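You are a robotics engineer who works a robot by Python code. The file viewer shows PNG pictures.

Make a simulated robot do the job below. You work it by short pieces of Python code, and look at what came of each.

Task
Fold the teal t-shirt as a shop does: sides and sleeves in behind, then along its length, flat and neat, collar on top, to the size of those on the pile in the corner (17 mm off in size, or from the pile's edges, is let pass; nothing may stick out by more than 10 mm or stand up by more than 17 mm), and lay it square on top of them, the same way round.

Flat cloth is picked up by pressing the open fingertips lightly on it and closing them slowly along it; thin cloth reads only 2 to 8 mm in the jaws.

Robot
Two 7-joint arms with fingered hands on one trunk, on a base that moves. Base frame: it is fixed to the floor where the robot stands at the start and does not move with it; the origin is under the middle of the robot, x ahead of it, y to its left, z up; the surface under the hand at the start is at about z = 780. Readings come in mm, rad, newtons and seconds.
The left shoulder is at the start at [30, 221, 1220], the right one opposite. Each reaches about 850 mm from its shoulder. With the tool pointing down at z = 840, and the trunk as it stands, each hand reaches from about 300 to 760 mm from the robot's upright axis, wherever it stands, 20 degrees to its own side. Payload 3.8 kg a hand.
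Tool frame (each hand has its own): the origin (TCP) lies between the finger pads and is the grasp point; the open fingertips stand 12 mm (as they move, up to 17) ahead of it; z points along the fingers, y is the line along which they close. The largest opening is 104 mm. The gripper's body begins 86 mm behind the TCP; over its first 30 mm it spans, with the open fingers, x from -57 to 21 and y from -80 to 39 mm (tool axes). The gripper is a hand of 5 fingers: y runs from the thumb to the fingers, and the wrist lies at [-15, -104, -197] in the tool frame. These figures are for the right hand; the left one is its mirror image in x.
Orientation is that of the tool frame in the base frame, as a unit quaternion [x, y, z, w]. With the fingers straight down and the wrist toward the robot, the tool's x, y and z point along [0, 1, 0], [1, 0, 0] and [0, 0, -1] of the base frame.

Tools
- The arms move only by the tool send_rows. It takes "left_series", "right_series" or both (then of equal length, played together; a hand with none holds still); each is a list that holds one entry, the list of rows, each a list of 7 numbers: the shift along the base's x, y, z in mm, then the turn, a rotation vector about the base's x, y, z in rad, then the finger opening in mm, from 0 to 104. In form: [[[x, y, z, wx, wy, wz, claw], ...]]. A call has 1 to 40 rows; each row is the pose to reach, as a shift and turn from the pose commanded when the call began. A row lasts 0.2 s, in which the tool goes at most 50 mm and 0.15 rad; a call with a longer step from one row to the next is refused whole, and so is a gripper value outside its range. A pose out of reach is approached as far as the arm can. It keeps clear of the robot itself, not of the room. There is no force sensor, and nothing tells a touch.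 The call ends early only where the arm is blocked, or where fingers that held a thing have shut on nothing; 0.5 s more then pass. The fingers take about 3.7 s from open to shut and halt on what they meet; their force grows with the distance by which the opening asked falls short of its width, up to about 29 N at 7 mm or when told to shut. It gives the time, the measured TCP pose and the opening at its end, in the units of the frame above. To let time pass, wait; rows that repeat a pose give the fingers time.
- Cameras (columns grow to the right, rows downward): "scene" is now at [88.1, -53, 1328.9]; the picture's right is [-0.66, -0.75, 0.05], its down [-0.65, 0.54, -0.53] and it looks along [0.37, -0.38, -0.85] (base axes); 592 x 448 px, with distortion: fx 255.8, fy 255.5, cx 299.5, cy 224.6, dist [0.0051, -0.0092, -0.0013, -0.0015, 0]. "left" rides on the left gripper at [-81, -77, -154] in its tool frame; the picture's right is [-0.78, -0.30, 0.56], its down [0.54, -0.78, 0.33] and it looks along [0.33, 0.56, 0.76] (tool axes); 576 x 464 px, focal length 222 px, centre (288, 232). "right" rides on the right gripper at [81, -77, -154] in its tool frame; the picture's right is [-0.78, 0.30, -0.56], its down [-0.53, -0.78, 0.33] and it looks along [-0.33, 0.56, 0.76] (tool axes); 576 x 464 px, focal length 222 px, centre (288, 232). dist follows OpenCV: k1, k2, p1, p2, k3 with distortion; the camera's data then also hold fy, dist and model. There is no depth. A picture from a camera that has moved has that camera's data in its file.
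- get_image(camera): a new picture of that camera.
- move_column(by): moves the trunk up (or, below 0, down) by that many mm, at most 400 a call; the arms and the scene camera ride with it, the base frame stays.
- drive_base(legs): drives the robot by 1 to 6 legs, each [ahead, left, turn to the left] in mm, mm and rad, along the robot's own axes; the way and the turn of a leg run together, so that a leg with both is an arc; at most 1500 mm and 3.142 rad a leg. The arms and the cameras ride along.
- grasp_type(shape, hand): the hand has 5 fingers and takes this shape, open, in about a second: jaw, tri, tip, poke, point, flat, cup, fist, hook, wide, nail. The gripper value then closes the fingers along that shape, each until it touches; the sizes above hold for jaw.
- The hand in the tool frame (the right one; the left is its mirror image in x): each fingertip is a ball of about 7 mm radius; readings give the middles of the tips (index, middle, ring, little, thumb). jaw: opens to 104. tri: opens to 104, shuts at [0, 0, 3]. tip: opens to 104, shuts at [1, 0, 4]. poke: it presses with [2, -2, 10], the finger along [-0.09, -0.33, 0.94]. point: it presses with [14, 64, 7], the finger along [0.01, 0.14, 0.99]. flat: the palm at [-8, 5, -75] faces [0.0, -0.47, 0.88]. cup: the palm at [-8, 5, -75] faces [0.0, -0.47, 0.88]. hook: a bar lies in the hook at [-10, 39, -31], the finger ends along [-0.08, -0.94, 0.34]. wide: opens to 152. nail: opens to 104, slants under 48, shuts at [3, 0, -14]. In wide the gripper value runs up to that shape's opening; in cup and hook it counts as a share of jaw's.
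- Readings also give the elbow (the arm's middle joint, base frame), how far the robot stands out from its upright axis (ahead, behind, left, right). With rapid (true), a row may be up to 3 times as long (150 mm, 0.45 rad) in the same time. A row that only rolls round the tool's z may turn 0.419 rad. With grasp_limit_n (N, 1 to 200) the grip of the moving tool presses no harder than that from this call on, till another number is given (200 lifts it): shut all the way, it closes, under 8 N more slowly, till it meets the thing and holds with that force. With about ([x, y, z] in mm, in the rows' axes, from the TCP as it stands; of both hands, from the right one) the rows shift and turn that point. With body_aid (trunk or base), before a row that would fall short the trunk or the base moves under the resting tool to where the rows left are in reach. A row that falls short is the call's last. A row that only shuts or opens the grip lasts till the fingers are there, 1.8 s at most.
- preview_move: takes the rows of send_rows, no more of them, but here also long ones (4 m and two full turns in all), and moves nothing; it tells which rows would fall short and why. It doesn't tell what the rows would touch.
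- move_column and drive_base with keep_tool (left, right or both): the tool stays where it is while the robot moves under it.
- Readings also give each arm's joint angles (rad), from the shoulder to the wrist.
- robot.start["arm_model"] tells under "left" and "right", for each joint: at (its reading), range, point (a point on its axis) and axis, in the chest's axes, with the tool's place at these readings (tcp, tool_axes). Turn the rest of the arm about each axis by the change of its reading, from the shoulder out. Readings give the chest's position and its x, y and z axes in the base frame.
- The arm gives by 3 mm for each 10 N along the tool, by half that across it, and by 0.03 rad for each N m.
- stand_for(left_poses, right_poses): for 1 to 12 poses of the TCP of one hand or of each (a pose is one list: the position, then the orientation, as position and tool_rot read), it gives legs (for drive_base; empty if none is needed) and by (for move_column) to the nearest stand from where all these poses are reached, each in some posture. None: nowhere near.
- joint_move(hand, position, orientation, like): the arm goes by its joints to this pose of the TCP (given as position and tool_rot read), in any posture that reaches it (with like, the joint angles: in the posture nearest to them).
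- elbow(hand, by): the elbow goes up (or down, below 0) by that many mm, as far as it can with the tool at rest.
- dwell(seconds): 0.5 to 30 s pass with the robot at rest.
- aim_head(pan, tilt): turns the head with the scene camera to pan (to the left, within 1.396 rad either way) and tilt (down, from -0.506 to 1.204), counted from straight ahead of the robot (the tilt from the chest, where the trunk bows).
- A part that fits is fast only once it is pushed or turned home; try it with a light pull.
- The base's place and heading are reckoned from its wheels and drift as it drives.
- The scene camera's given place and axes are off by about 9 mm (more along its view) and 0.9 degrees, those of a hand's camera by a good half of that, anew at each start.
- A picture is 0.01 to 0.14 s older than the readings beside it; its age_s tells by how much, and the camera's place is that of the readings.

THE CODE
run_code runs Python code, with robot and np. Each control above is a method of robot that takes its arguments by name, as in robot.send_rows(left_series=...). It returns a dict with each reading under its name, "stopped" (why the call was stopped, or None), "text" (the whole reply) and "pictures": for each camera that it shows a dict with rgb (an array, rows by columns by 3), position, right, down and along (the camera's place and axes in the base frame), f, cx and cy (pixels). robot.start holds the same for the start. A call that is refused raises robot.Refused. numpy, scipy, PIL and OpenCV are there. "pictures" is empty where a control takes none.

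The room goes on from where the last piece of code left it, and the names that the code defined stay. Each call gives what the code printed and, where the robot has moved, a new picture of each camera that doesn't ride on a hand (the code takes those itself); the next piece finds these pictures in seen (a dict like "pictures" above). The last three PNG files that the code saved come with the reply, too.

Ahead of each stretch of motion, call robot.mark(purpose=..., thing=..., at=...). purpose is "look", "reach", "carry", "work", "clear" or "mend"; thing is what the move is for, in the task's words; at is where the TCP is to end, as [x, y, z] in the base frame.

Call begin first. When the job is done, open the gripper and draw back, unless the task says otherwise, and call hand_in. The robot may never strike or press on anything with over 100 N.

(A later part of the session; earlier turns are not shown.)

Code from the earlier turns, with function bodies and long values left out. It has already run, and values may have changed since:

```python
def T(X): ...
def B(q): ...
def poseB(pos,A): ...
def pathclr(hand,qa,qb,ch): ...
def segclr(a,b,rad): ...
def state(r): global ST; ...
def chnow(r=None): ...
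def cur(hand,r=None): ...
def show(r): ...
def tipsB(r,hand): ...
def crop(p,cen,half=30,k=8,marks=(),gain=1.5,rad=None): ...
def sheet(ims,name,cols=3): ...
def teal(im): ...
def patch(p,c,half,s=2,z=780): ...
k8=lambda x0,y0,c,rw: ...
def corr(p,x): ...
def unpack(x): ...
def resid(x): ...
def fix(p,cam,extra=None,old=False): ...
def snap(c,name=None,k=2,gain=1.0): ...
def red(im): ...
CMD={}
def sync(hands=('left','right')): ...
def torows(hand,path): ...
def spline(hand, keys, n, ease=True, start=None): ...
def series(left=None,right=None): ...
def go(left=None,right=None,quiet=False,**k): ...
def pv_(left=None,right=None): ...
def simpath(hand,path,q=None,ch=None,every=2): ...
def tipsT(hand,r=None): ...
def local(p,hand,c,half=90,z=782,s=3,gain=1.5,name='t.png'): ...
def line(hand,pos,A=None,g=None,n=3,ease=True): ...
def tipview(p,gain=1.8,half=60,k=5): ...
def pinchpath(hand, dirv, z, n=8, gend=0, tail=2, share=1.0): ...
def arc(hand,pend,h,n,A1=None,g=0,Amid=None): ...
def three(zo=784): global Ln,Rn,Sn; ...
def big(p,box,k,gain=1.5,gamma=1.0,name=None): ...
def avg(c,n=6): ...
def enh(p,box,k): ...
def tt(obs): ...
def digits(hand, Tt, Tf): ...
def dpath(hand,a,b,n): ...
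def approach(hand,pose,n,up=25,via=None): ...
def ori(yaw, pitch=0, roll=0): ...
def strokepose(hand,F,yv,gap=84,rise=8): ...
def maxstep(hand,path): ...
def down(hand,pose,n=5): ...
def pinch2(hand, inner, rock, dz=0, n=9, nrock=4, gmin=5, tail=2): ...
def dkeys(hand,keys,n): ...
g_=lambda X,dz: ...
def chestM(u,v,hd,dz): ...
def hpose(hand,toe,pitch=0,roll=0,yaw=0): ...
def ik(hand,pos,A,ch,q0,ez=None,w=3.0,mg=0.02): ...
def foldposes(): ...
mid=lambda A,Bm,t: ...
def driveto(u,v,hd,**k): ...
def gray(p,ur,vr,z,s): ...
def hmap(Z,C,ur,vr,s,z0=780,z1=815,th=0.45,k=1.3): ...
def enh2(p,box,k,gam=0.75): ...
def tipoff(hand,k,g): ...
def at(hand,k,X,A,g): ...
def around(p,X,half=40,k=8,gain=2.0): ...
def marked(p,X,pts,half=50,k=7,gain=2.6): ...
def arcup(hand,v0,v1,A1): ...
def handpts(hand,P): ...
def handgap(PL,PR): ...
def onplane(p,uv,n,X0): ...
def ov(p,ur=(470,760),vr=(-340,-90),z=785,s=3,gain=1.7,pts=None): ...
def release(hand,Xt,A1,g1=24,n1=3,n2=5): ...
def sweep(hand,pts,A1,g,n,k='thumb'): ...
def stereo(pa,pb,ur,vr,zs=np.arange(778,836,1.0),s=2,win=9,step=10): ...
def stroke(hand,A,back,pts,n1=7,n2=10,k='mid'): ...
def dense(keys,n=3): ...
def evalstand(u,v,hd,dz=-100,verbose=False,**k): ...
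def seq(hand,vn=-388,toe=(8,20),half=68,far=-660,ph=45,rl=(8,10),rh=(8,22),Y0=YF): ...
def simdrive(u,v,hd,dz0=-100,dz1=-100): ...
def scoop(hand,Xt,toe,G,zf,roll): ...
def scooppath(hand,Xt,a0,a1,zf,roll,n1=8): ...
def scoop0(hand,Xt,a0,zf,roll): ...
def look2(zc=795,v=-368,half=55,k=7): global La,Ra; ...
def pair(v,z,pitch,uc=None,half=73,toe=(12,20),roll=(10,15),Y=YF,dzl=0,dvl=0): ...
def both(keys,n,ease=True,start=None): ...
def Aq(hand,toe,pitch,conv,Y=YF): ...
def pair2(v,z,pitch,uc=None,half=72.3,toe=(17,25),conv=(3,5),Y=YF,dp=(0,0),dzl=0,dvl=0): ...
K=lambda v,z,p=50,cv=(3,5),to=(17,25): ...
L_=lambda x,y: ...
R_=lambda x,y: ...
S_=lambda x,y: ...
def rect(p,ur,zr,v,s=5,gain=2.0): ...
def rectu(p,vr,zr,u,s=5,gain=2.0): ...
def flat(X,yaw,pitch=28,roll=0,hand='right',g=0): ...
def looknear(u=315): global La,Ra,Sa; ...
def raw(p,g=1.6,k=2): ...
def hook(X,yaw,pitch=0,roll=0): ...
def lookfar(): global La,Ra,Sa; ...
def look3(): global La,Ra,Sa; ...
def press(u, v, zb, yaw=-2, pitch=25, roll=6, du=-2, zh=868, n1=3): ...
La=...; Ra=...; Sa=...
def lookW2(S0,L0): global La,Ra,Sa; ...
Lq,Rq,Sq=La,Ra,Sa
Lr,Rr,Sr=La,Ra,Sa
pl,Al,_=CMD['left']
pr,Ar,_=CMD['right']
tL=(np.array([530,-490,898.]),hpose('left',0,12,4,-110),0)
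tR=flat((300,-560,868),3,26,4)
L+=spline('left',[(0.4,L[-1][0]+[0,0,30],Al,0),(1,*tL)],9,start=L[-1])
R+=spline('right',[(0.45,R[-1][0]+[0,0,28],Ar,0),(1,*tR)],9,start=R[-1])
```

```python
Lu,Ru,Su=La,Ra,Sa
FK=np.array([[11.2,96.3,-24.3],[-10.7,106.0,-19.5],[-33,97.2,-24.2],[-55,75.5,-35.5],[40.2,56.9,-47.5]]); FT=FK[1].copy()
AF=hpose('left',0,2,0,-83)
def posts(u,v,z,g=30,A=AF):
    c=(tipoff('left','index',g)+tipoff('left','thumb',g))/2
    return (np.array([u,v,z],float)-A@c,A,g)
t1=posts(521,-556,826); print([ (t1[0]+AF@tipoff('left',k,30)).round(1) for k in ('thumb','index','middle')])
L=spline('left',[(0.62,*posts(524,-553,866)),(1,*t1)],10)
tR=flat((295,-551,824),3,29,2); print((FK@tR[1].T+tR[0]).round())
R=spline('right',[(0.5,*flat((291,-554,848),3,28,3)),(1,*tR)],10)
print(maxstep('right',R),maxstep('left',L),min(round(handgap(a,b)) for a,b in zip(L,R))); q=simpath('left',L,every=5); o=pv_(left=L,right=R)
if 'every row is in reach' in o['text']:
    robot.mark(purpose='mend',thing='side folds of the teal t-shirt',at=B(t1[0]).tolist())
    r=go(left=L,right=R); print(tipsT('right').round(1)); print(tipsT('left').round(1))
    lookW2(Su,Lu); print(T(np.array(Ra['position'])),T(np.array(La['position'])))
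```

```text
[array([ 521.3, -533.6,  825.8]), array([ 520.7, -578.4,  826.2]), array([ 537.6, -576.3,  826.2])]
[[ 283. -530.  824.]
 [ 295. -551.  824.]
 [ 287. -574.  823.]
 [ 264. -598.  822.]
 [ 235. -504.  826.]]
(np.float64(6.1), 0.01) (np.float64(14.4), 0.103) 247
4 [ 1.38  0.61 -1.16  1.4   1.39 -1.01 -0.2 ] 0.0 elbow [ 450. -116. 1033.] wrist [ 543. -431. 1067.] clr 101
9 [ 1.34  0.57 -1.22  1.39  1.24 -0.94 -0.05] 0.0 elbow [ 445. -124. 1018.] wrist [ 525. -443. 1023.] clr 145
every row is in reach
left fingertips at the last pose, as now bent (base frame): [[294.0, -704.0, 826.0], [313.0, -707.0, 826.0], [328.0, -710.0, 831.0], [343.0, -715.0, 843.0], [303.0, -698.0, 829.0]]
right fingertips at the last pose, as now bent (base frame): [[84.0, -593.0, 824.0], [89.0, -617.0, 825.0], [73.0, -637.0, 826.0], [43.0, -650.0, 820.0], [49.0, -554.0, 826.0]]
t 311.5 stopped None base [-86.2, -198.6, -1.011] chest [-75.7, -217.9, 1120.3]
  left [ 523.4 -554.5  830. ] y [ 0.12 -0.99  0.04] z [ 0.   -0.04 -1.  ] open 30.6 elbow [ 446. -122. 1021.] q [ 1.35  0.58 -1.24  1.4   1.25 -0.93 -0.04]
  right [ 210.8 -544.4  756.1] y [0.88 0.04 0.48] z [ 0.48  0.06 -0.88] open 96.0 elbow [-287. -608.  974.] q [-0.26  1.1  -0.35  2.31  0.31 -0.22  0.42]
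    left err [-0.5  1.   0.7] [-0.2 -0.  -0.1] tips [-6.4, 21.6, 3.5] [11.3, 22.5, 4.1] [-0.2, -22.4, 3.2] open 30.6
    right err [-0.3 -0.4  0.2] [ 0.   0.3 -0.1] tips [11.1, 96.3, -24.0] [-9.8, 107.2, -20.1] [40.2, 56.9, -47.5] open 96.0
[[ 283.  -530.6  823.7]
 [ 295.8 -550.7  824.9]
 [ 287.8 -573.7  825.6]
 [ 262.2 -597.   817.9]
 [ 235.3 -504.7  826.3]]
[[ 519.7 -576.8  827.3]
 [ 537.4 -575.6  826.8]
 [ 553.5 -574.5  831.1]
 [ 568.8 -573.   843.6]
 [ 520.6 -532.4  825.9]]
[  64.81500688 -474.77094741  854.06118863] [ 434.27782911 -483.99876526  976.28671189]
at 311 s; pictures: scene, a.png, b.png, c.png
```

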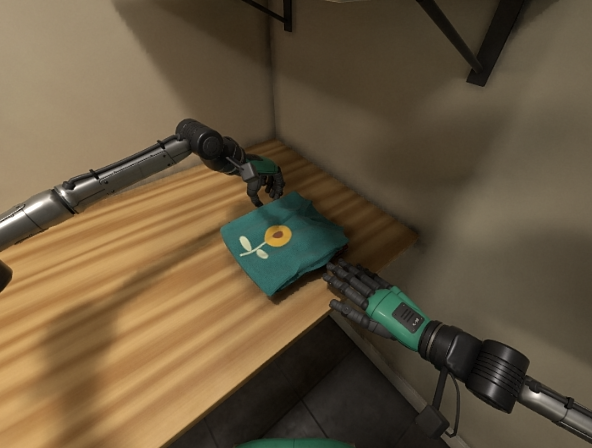

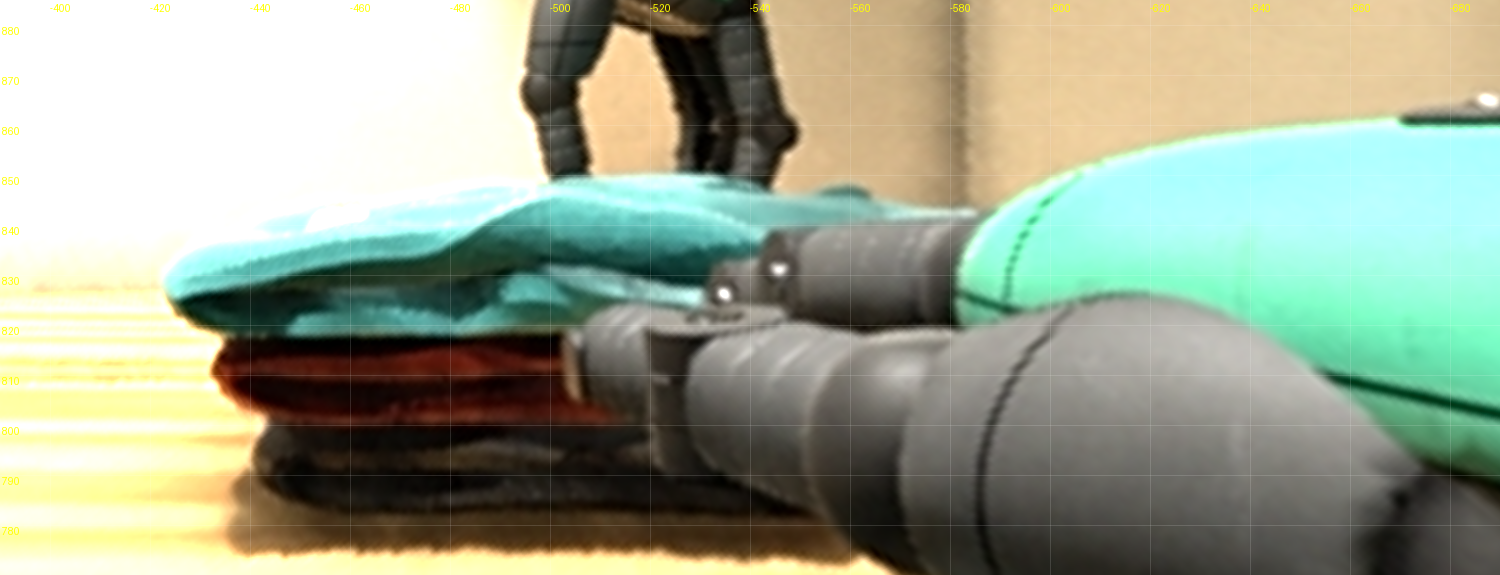

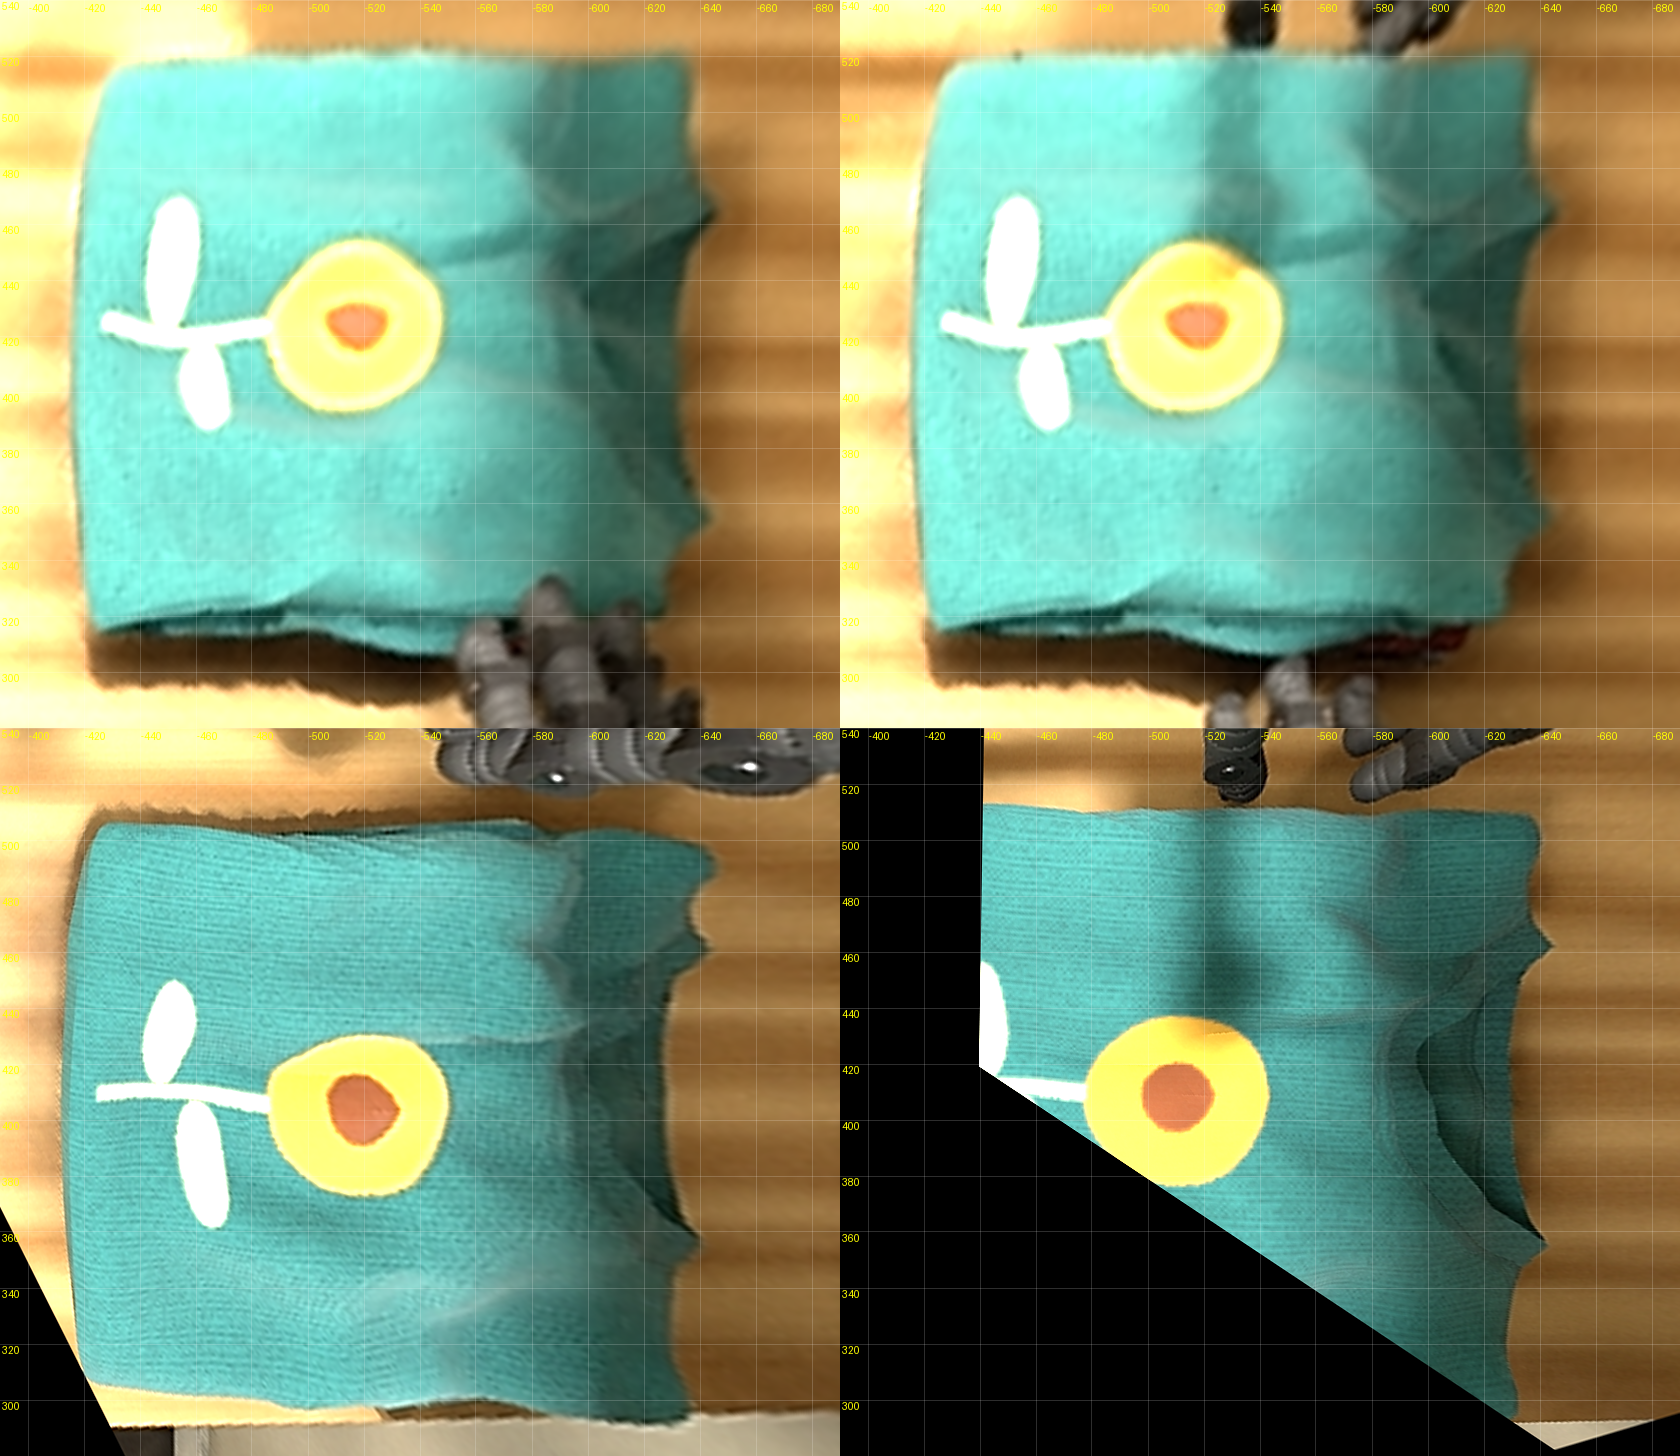

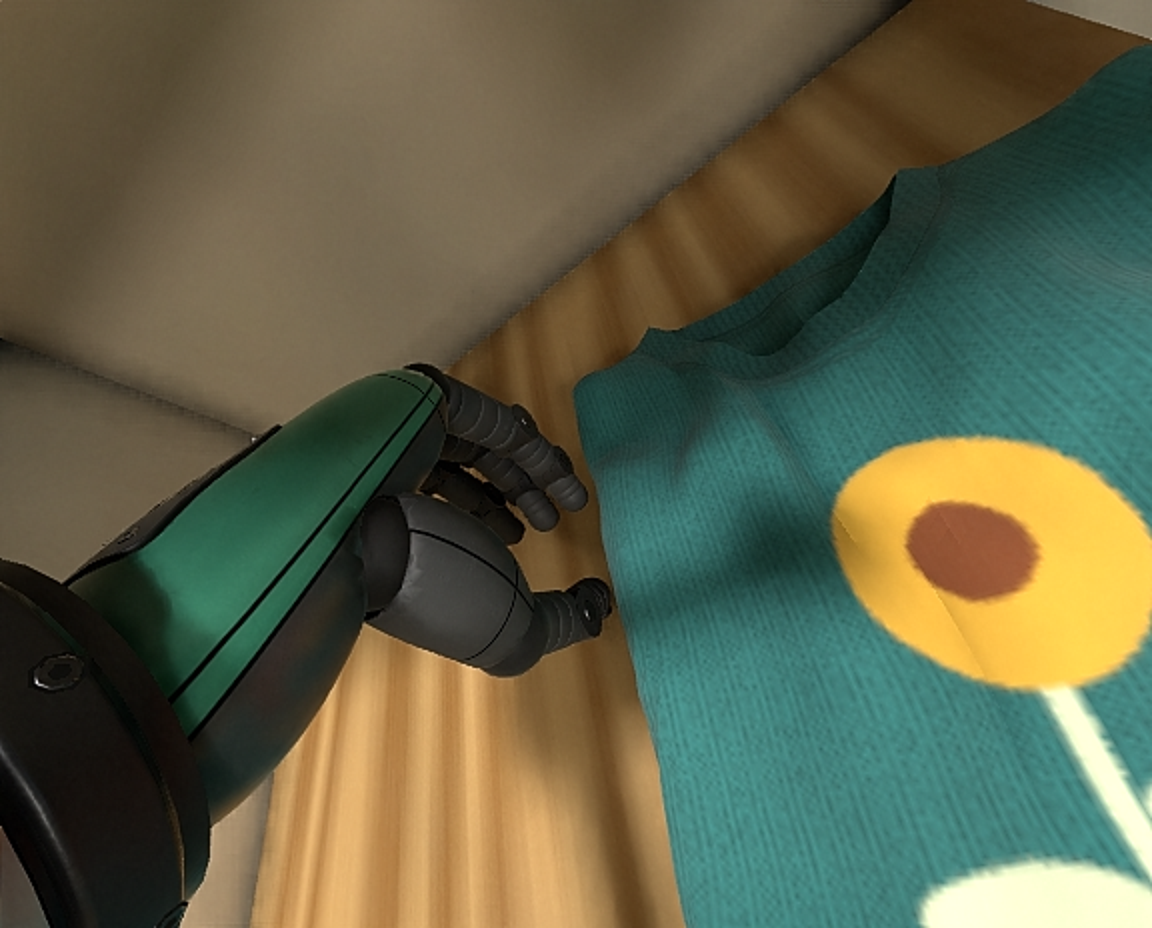

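```python
Lv,Rv,Sv=La,Ra,Sa
R=[flat(X,3,29,2) for X in [(299,-550,823.5),(303,-549,823.5),(306.5,-548,825),(310,-548,828.5),(314,-548,830.5),(319,-548,831.5),(323,-548,832),(325,-548,832)]]
L=[posts(u,-556,z) for u,z in [(519,826),(515,825.5),(511.5,825.5),(508.5,825.5),(506,826),(504.5,826.5),(503,827.5),(502,828.5)]]
robot.mark(purpose='mend',thing='side folds of the teal t-shirt',at=B(L[-1][0]).tolist())
r=go(left=L,right=R); print(tipsT('right').round(1)); print(tipsT('left').round(1))
lookW2(Sv,Lv)
```

```text
t 313.4 stopped None base [-86.2, -198.6, -1.011] chest [-75.9, -217.8, 1120.3]
  left [ 504.6 -554.   832.3] y [ 0.12 -0.99  0.04] z [ 0.01 -0.04 -1.  ] open 30.6 elbow [ 446. -117. 1019.] q [ 1.34  0.6  -1.24  1.47  1.21 -0.94  0.03]
  right [ 241.2 -540.6  764.1] y [0.88 0.04 0.48] z [ 0.48  0.06 -0.88] open 96.0 elbow [-264. -614.  952.] q [-0.06  1.04 -0.49  2.29  0.36 -0.31  0.39]
    left err [-0.3  1.5  0.5] [-0.2 -0.2 -0.1] tips [-6.4, 21.6, 3.5] [11.3, 22.5, 4.1] [-0.2, -22.4, 3.2] open 30.6
    right err [0.2 0.4 0.2] [ 0.   0.3 -0.1] tips [11.1, 96.3, -24.0] [-9.8, 107.2, -20.1] [40.2, 56.9, -47.5] open 96.0
[[ 313.4 -526.7  831.7]
 [ 326.2 -546.9  832.9]
 [ 318.2 -569.9  833.6]
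 [ 292.9 -594.3  826.6]
 [ 265.7 -500.8  834.3]]
[[ 500.9 -576.4  829.6]
 [ 518.6 -575.1  829.1]
 [ 534.7 -574.   833.5]
 [ 549.9 -572.5  846. ]
 [ 501.8 -531.9  828.3]]
at 314 s; pictures: scene, a.png, b.png, c.png
```

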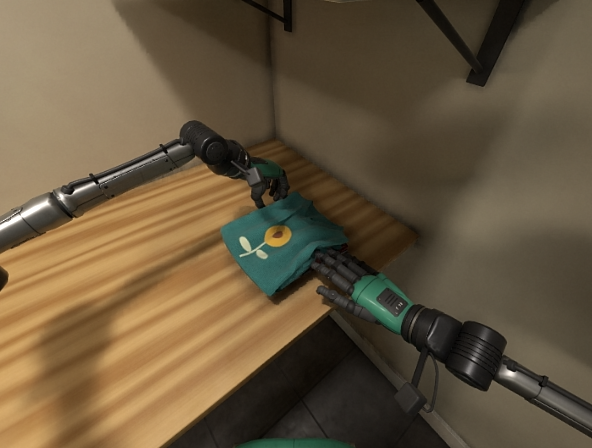

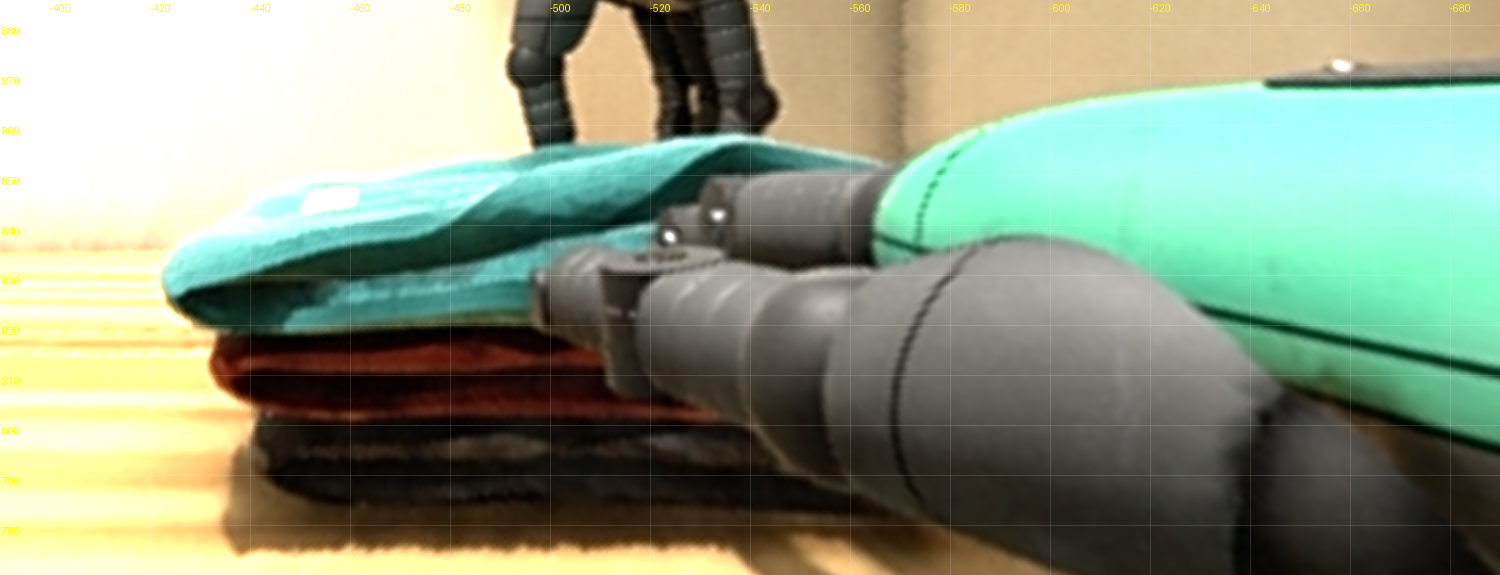

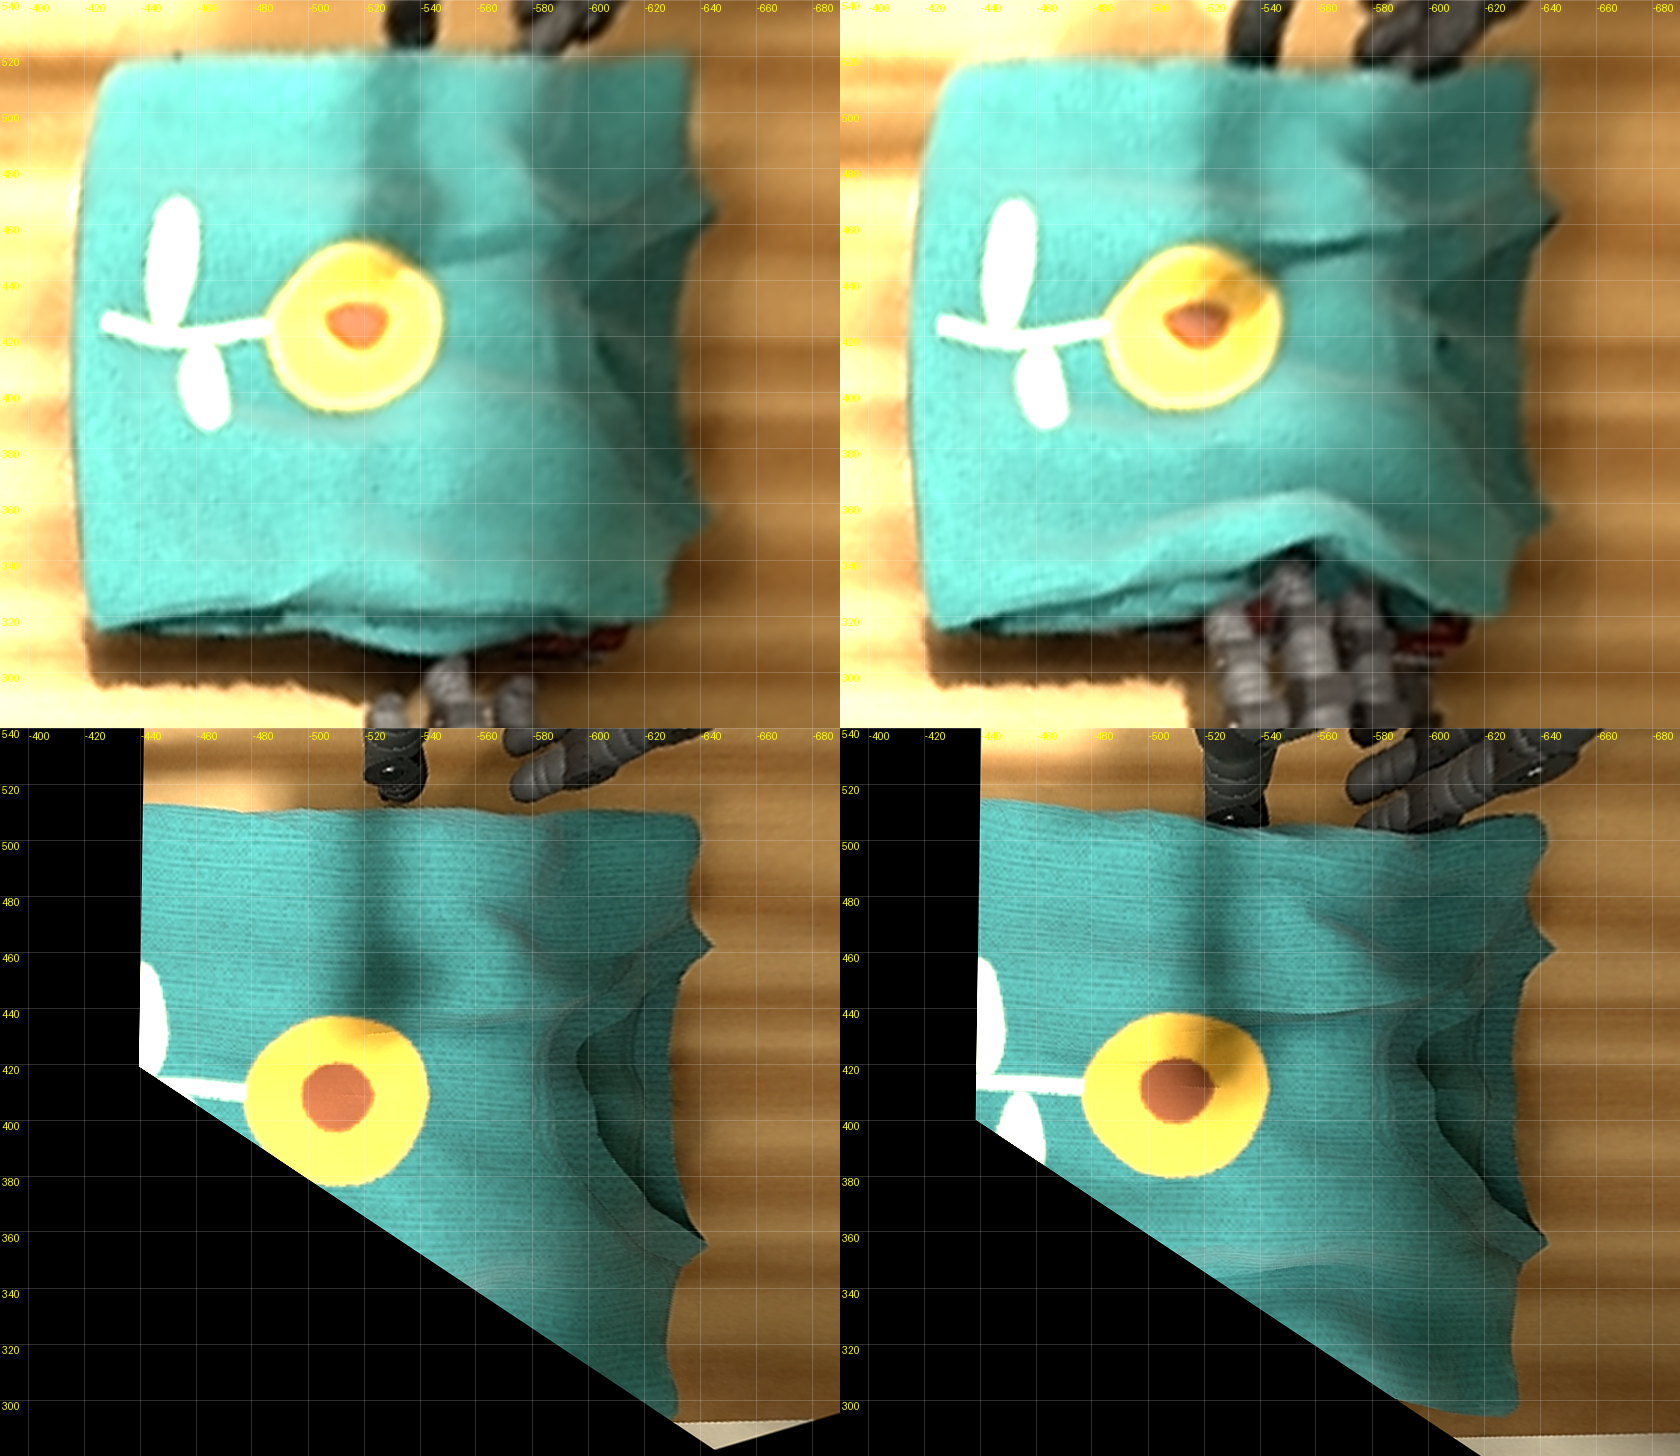

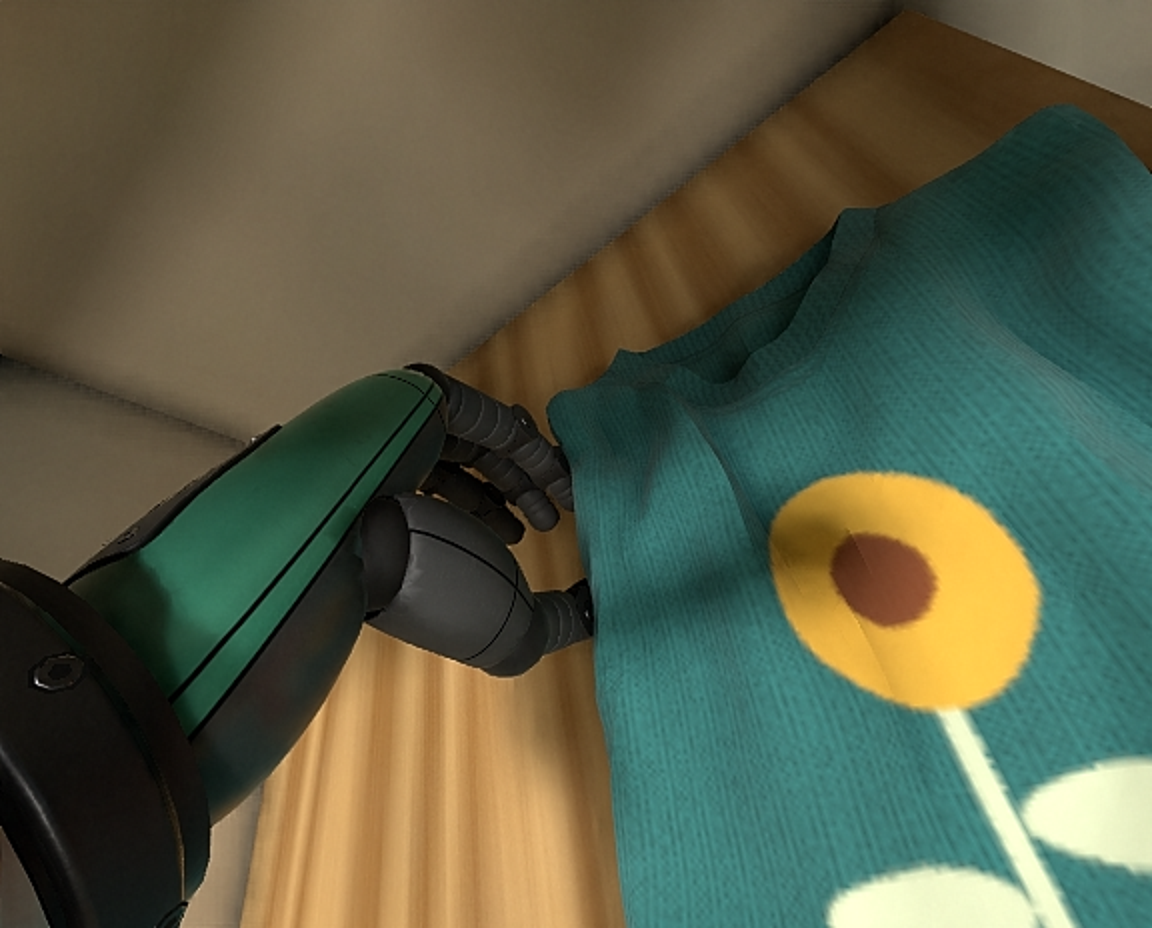

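```python
Lw,Rw,Sw=La,Ra,Sa
R=spline('right',[(0.5,*flat((297,-550,832),3,29,2)),(1,*flat((293,-606,839),5,28,2))],9)
L=spline('left',[(0.5,*posts(519,-557,829)),(1,*posts(520,-600,838))],9)
print(maxstep('right',R),maxstep('left',L),[(p+A@FT).round().tolist() for p,A,g in R]); q=simpath('right',R,every=3); o=pv_(left=L,right=R)
robot.mark(purpose='mend',thing='shoulders of the teal t-shirt',at=B(L[-1][0]).tolist())
r=go(left=L,right=R); print(tipsT('right').round(1)); print(tipsT('left').round(1))
lookW2(Sv,Lv); print(T(np.array(Ra['position'])),T(np.array(La['position'])))
```

```text
(np.float64(16.8), 0.01) (np.float64(12.4), 0.0) [[319.0, -548.0, 832.0], [312.0, -548.0, 832.0], [305.0, -549.0, 832.0], [299.0, -549.0, 832.0], [296.0, -552.0, 832.0], [294.0, -562.0, 833.0], [293.0, -578.0, 835.0], [293.0, -594.0, 837.0], [293.0, -606.0, 839.0]]
2 [-0.2   1.09 -0.39  2.32  0.33 -0.25  0.42] 0.0 elbow [-281. -611.  968.] wrist [  35. -573.  885.] clr 149
5 [-0.24  1.18 -0.34  2.31  0.37 -0.18  0.45] 0.0 elbow [-285. -624.  992.] wrist [  26. -591.  888.] clr 136
8 [-0.08  1.37 -0.44  2.23  0.49 -0.04  0.5 ] 0.0 elbow [-271. -657. 1039.] wrist [  26. -640.  897.] clr 103
every row is in reach
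left fingertips at the last pose, as now bent (base frame): [[275.0, -761.0, 839.0], [292.0, -765.0, 839.0], [308.0, -770.0, 843.0], [322.0, -774.0, 855.0], [291.0, -720.0, 839.0]]
right fingertips at the last pose, as now bent (base frame): [[63.0, -644.0, 840.0], [68.0, -668.0, 840.0], [54.0, -688.0, 841.0], [23.0, -703.0, 835.0], [26.0, -606.0, 842.0]]
t 316.3 stopped None base [-86.2, -198.6, -1.011] chest [-75.9, -217.8, 1120.3]
  left [ 522.2 -598.2  841.9] y [ 0.12 -0.99  0.04] z [ 0.01 -0.04 -1.  ] open 30.8 elbow [ 437. -168. 1026.] q [ 1.39  0.43 -1.22  1.22  1.25 -0.95 -0.08]
  right [ 207.5 -601.   772.7] y [0.88 0.08 0.47] z [ 0.47  0.08 -0.88] open 96.0 elbow [-272. -657. 1039.] q [-0.1   1.37 -0.42  2.23  0.49 -0.04  0.49]
    left err [-0.8  1.3  0.6] [-0.2 -0.2 -0.1] tips [-6.4, 21.6, 3.5] [11.3, 22.5, 4.1] [-0.2, -22.4, 3.2] open 30.8
    right err [-0.3  1.1  0.3] [-0.1 -0.2  0.1] tips [11.1, 96.3, -24.0] [-9.8, 107.2, -20.1] [40.2, 56.9, -47.5] open 96.0
[[ 279.6 -584.2  839.6]
 [ 293.2 -603.8  840.7]
 [ 286.1 -627.1  841.6]
 [ 261.8 -652.3  834.7]
 [ 231.  -560.1  842.6]]
[[ 518.4 -620.5  839.2]
 [ 536.1 -619.3  838.7]
 [ 552.3 -618.2  843.1]
 [ 567.5 -616.7  855.6]
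 [ 519.3 -576.1  837.9]]
[  59.76601943 -536.94124092  872.05991551] [ 432.94354894 -527.69135326  988.2879892 ]
at 316 s; pictures: scene, a.png, b.png, c.png
```

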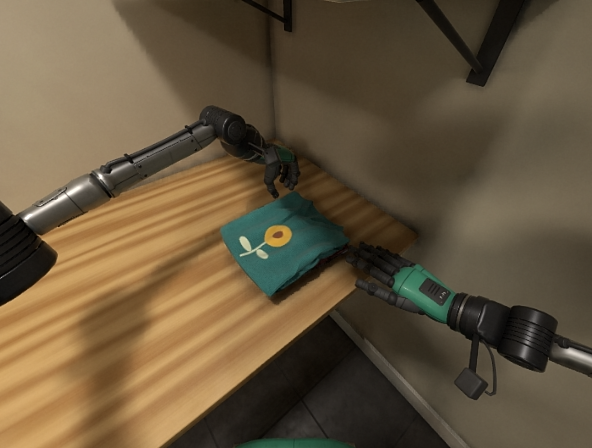

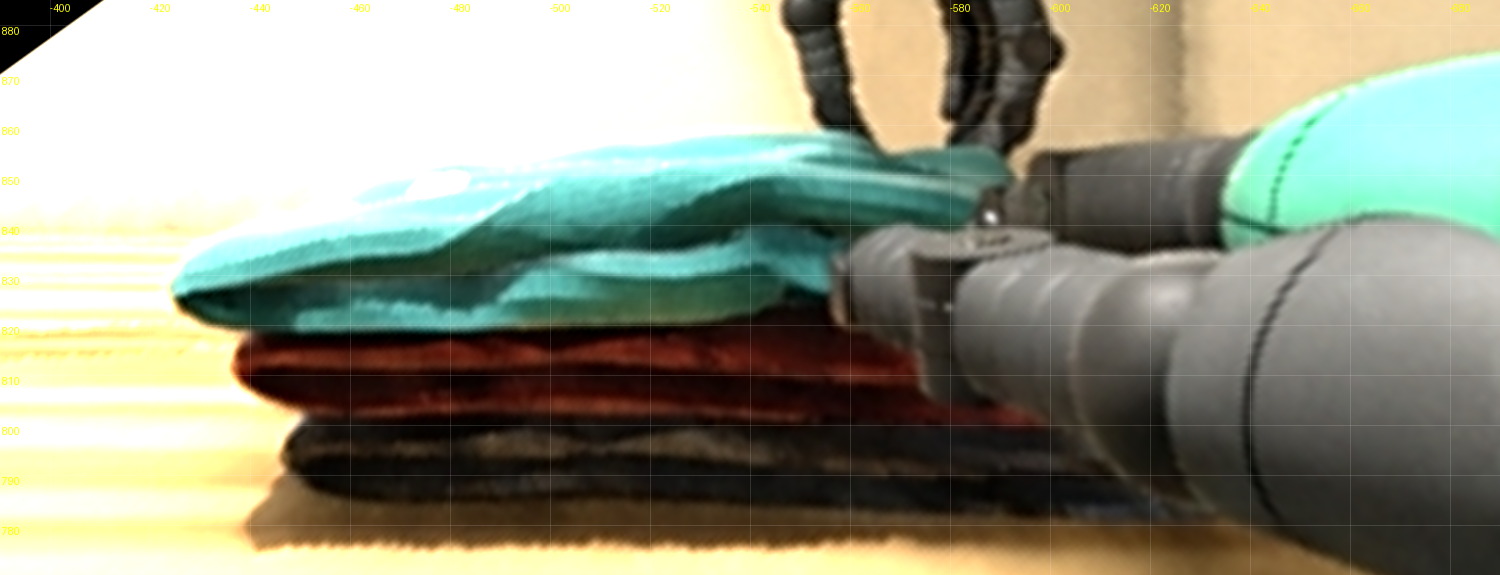

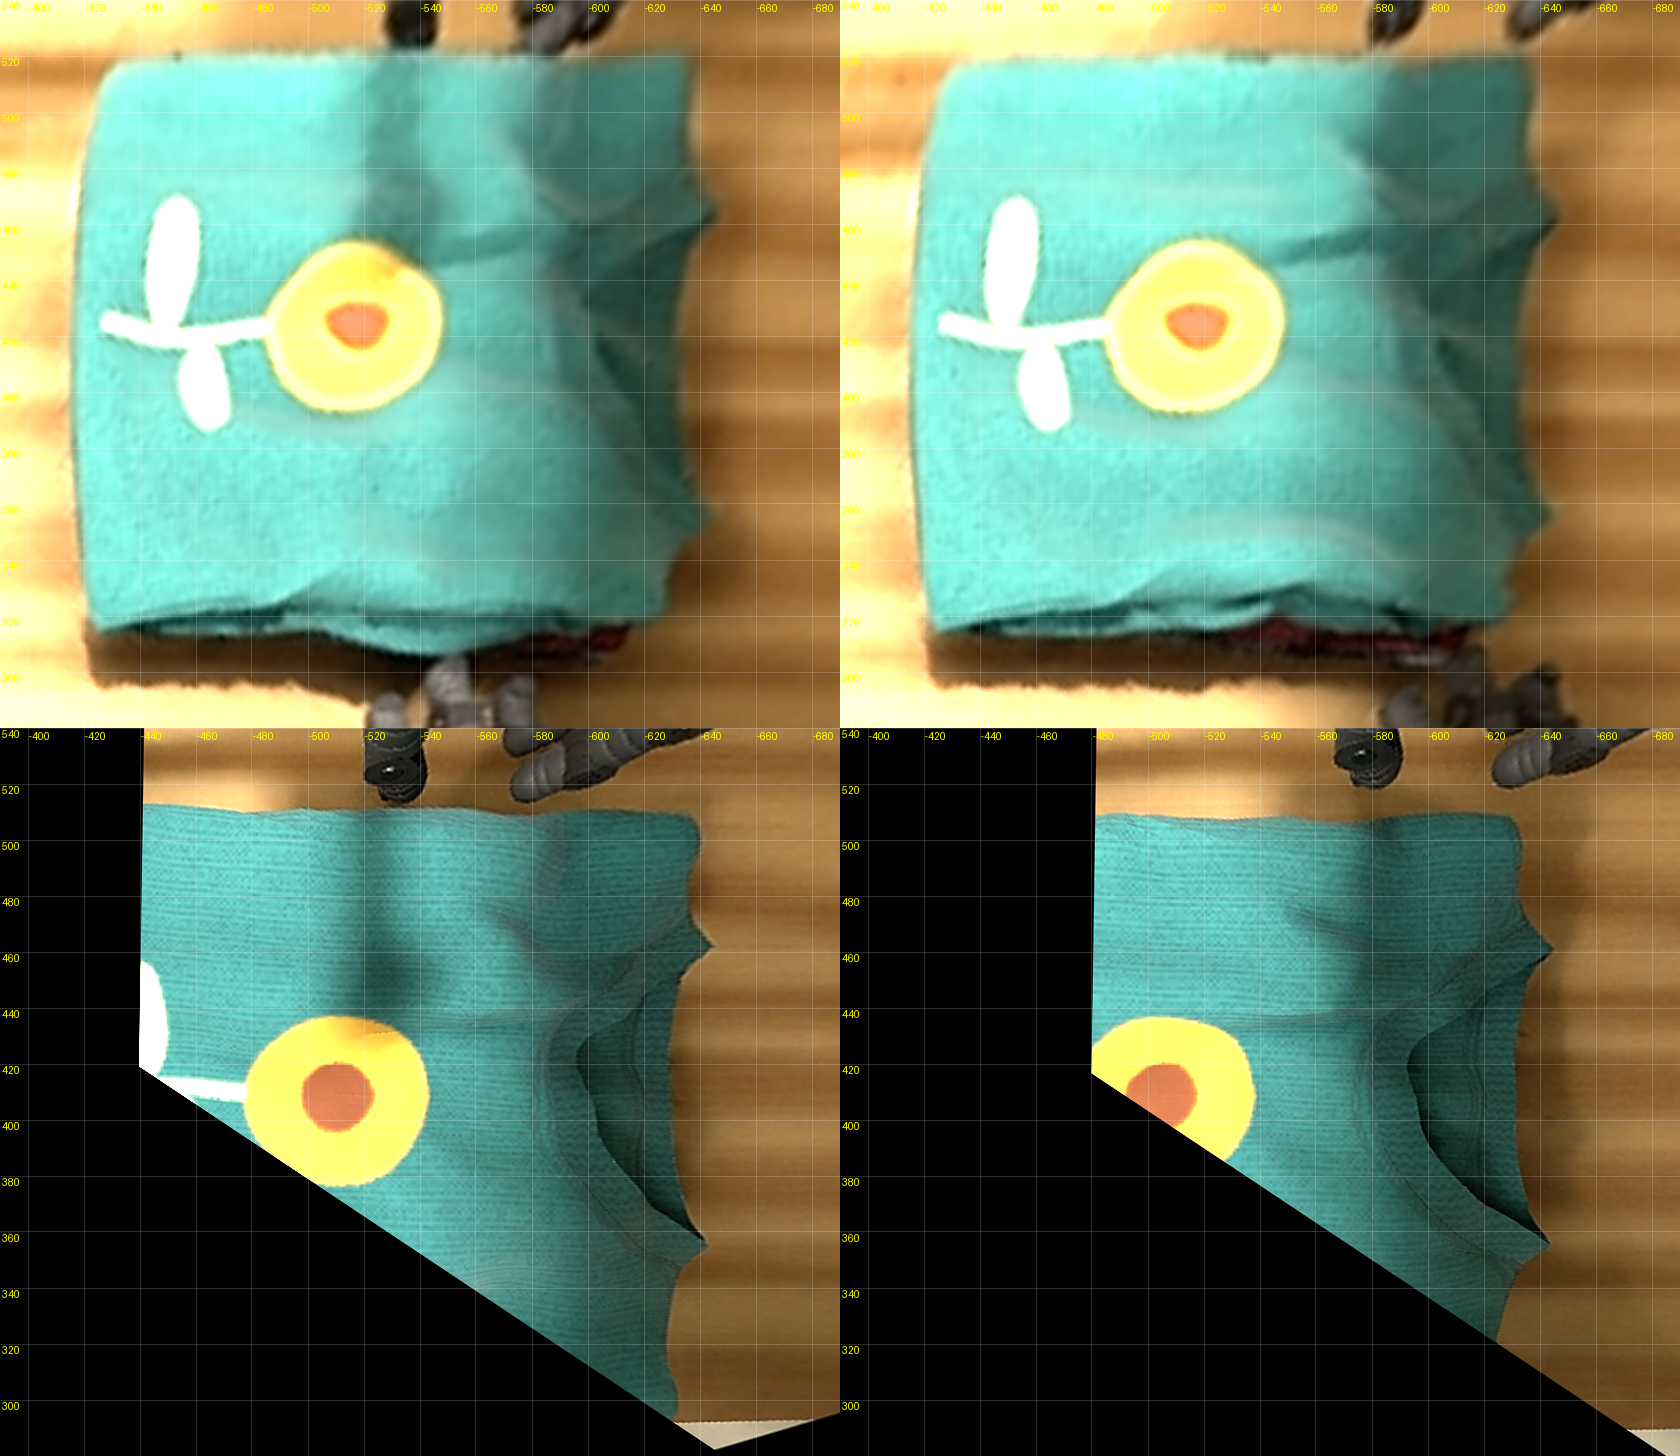

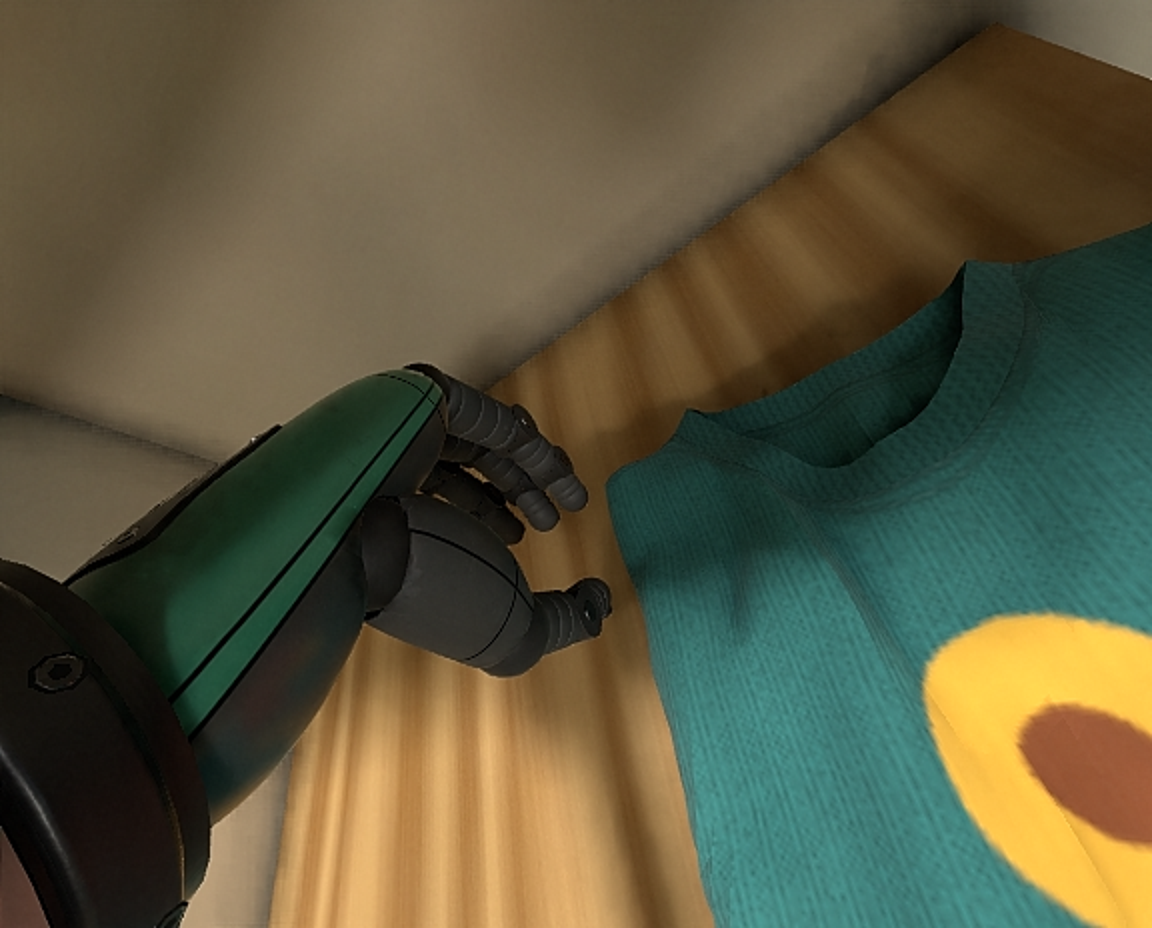

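```python
Lx,Rx,Sx=La,Ra,Sa
R=spline('right',[(0.3,*flat((303,-604,838),5,28,1)),(1,*flat((324,-603,836.5),5,28,1))],6)
L=spline('left',[(1,*posts(503,-596,836))],6)
robot.mark(purpose='mend',thing='shoulders of the teal t-shirt',at=B(R[-1][0]).tolist())
r=go(left=L,right=R); print(tipsT('right').round(1)); print(tipsT('left').round(1))
lookW2(Sx,Lx)
```

```text
t 318.0 stopped None base [-86.2, -198.6, -1.011] chest [-75.9, -217.9, 1120.1]
  left [ 505.3 -594.   839.5] y [ 0.12 -0.99  0.04] z [ 0.01 -0.04 -1.  ] open 30.8 elbow [ 440. -158. 1027.] q [ 1.4   0.46 -1.26  1.31  1.23 -0.94  0.  ]
  right [ 238.8 -597.8  769.9] y [0.88 0.08 0.47] z [ 0.47  0.06 -0.88] open 96.0 elbow [-252. -659. 1010.] q [ 0.19  1.27 -0.66  2.19  0.54 -0.14  0.42]
    left err [-0.6  1.5  0.2] [-0.2 -0.2 -0.1] tips [-6.4, 21.6, 3.5] [11.3, 22.5, 4.1] [-0.2, -22.4, 3.2] open 30.8
    right err [-0.1  1.6  0.2] [ 0.2 -0.2  0. ] tips [11.1, 96.3, -24.0] [-9.8, 107.2, -20.1] [40.2, 56.9, -47.5] open 96.0
[[ 311.  -580.9  836.7]
 [ 324.4 -600.6  838. ]
 [ 317.1 -623.9  839.2]
 [ 292.  -648.7  830.4]
 [ 262.6 -556.4  839.4]]
[[ 501.6 -616.3  836.8]
 [ 519.3 -615.1  836.3]
 [ 535.5 -614.   840.7]
 [ 550.7 -612.5  853.2]
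 [ 502.5 -571.9  835.5]]
at 318 s; pictures: scene, a.png, b.png, c.png
```

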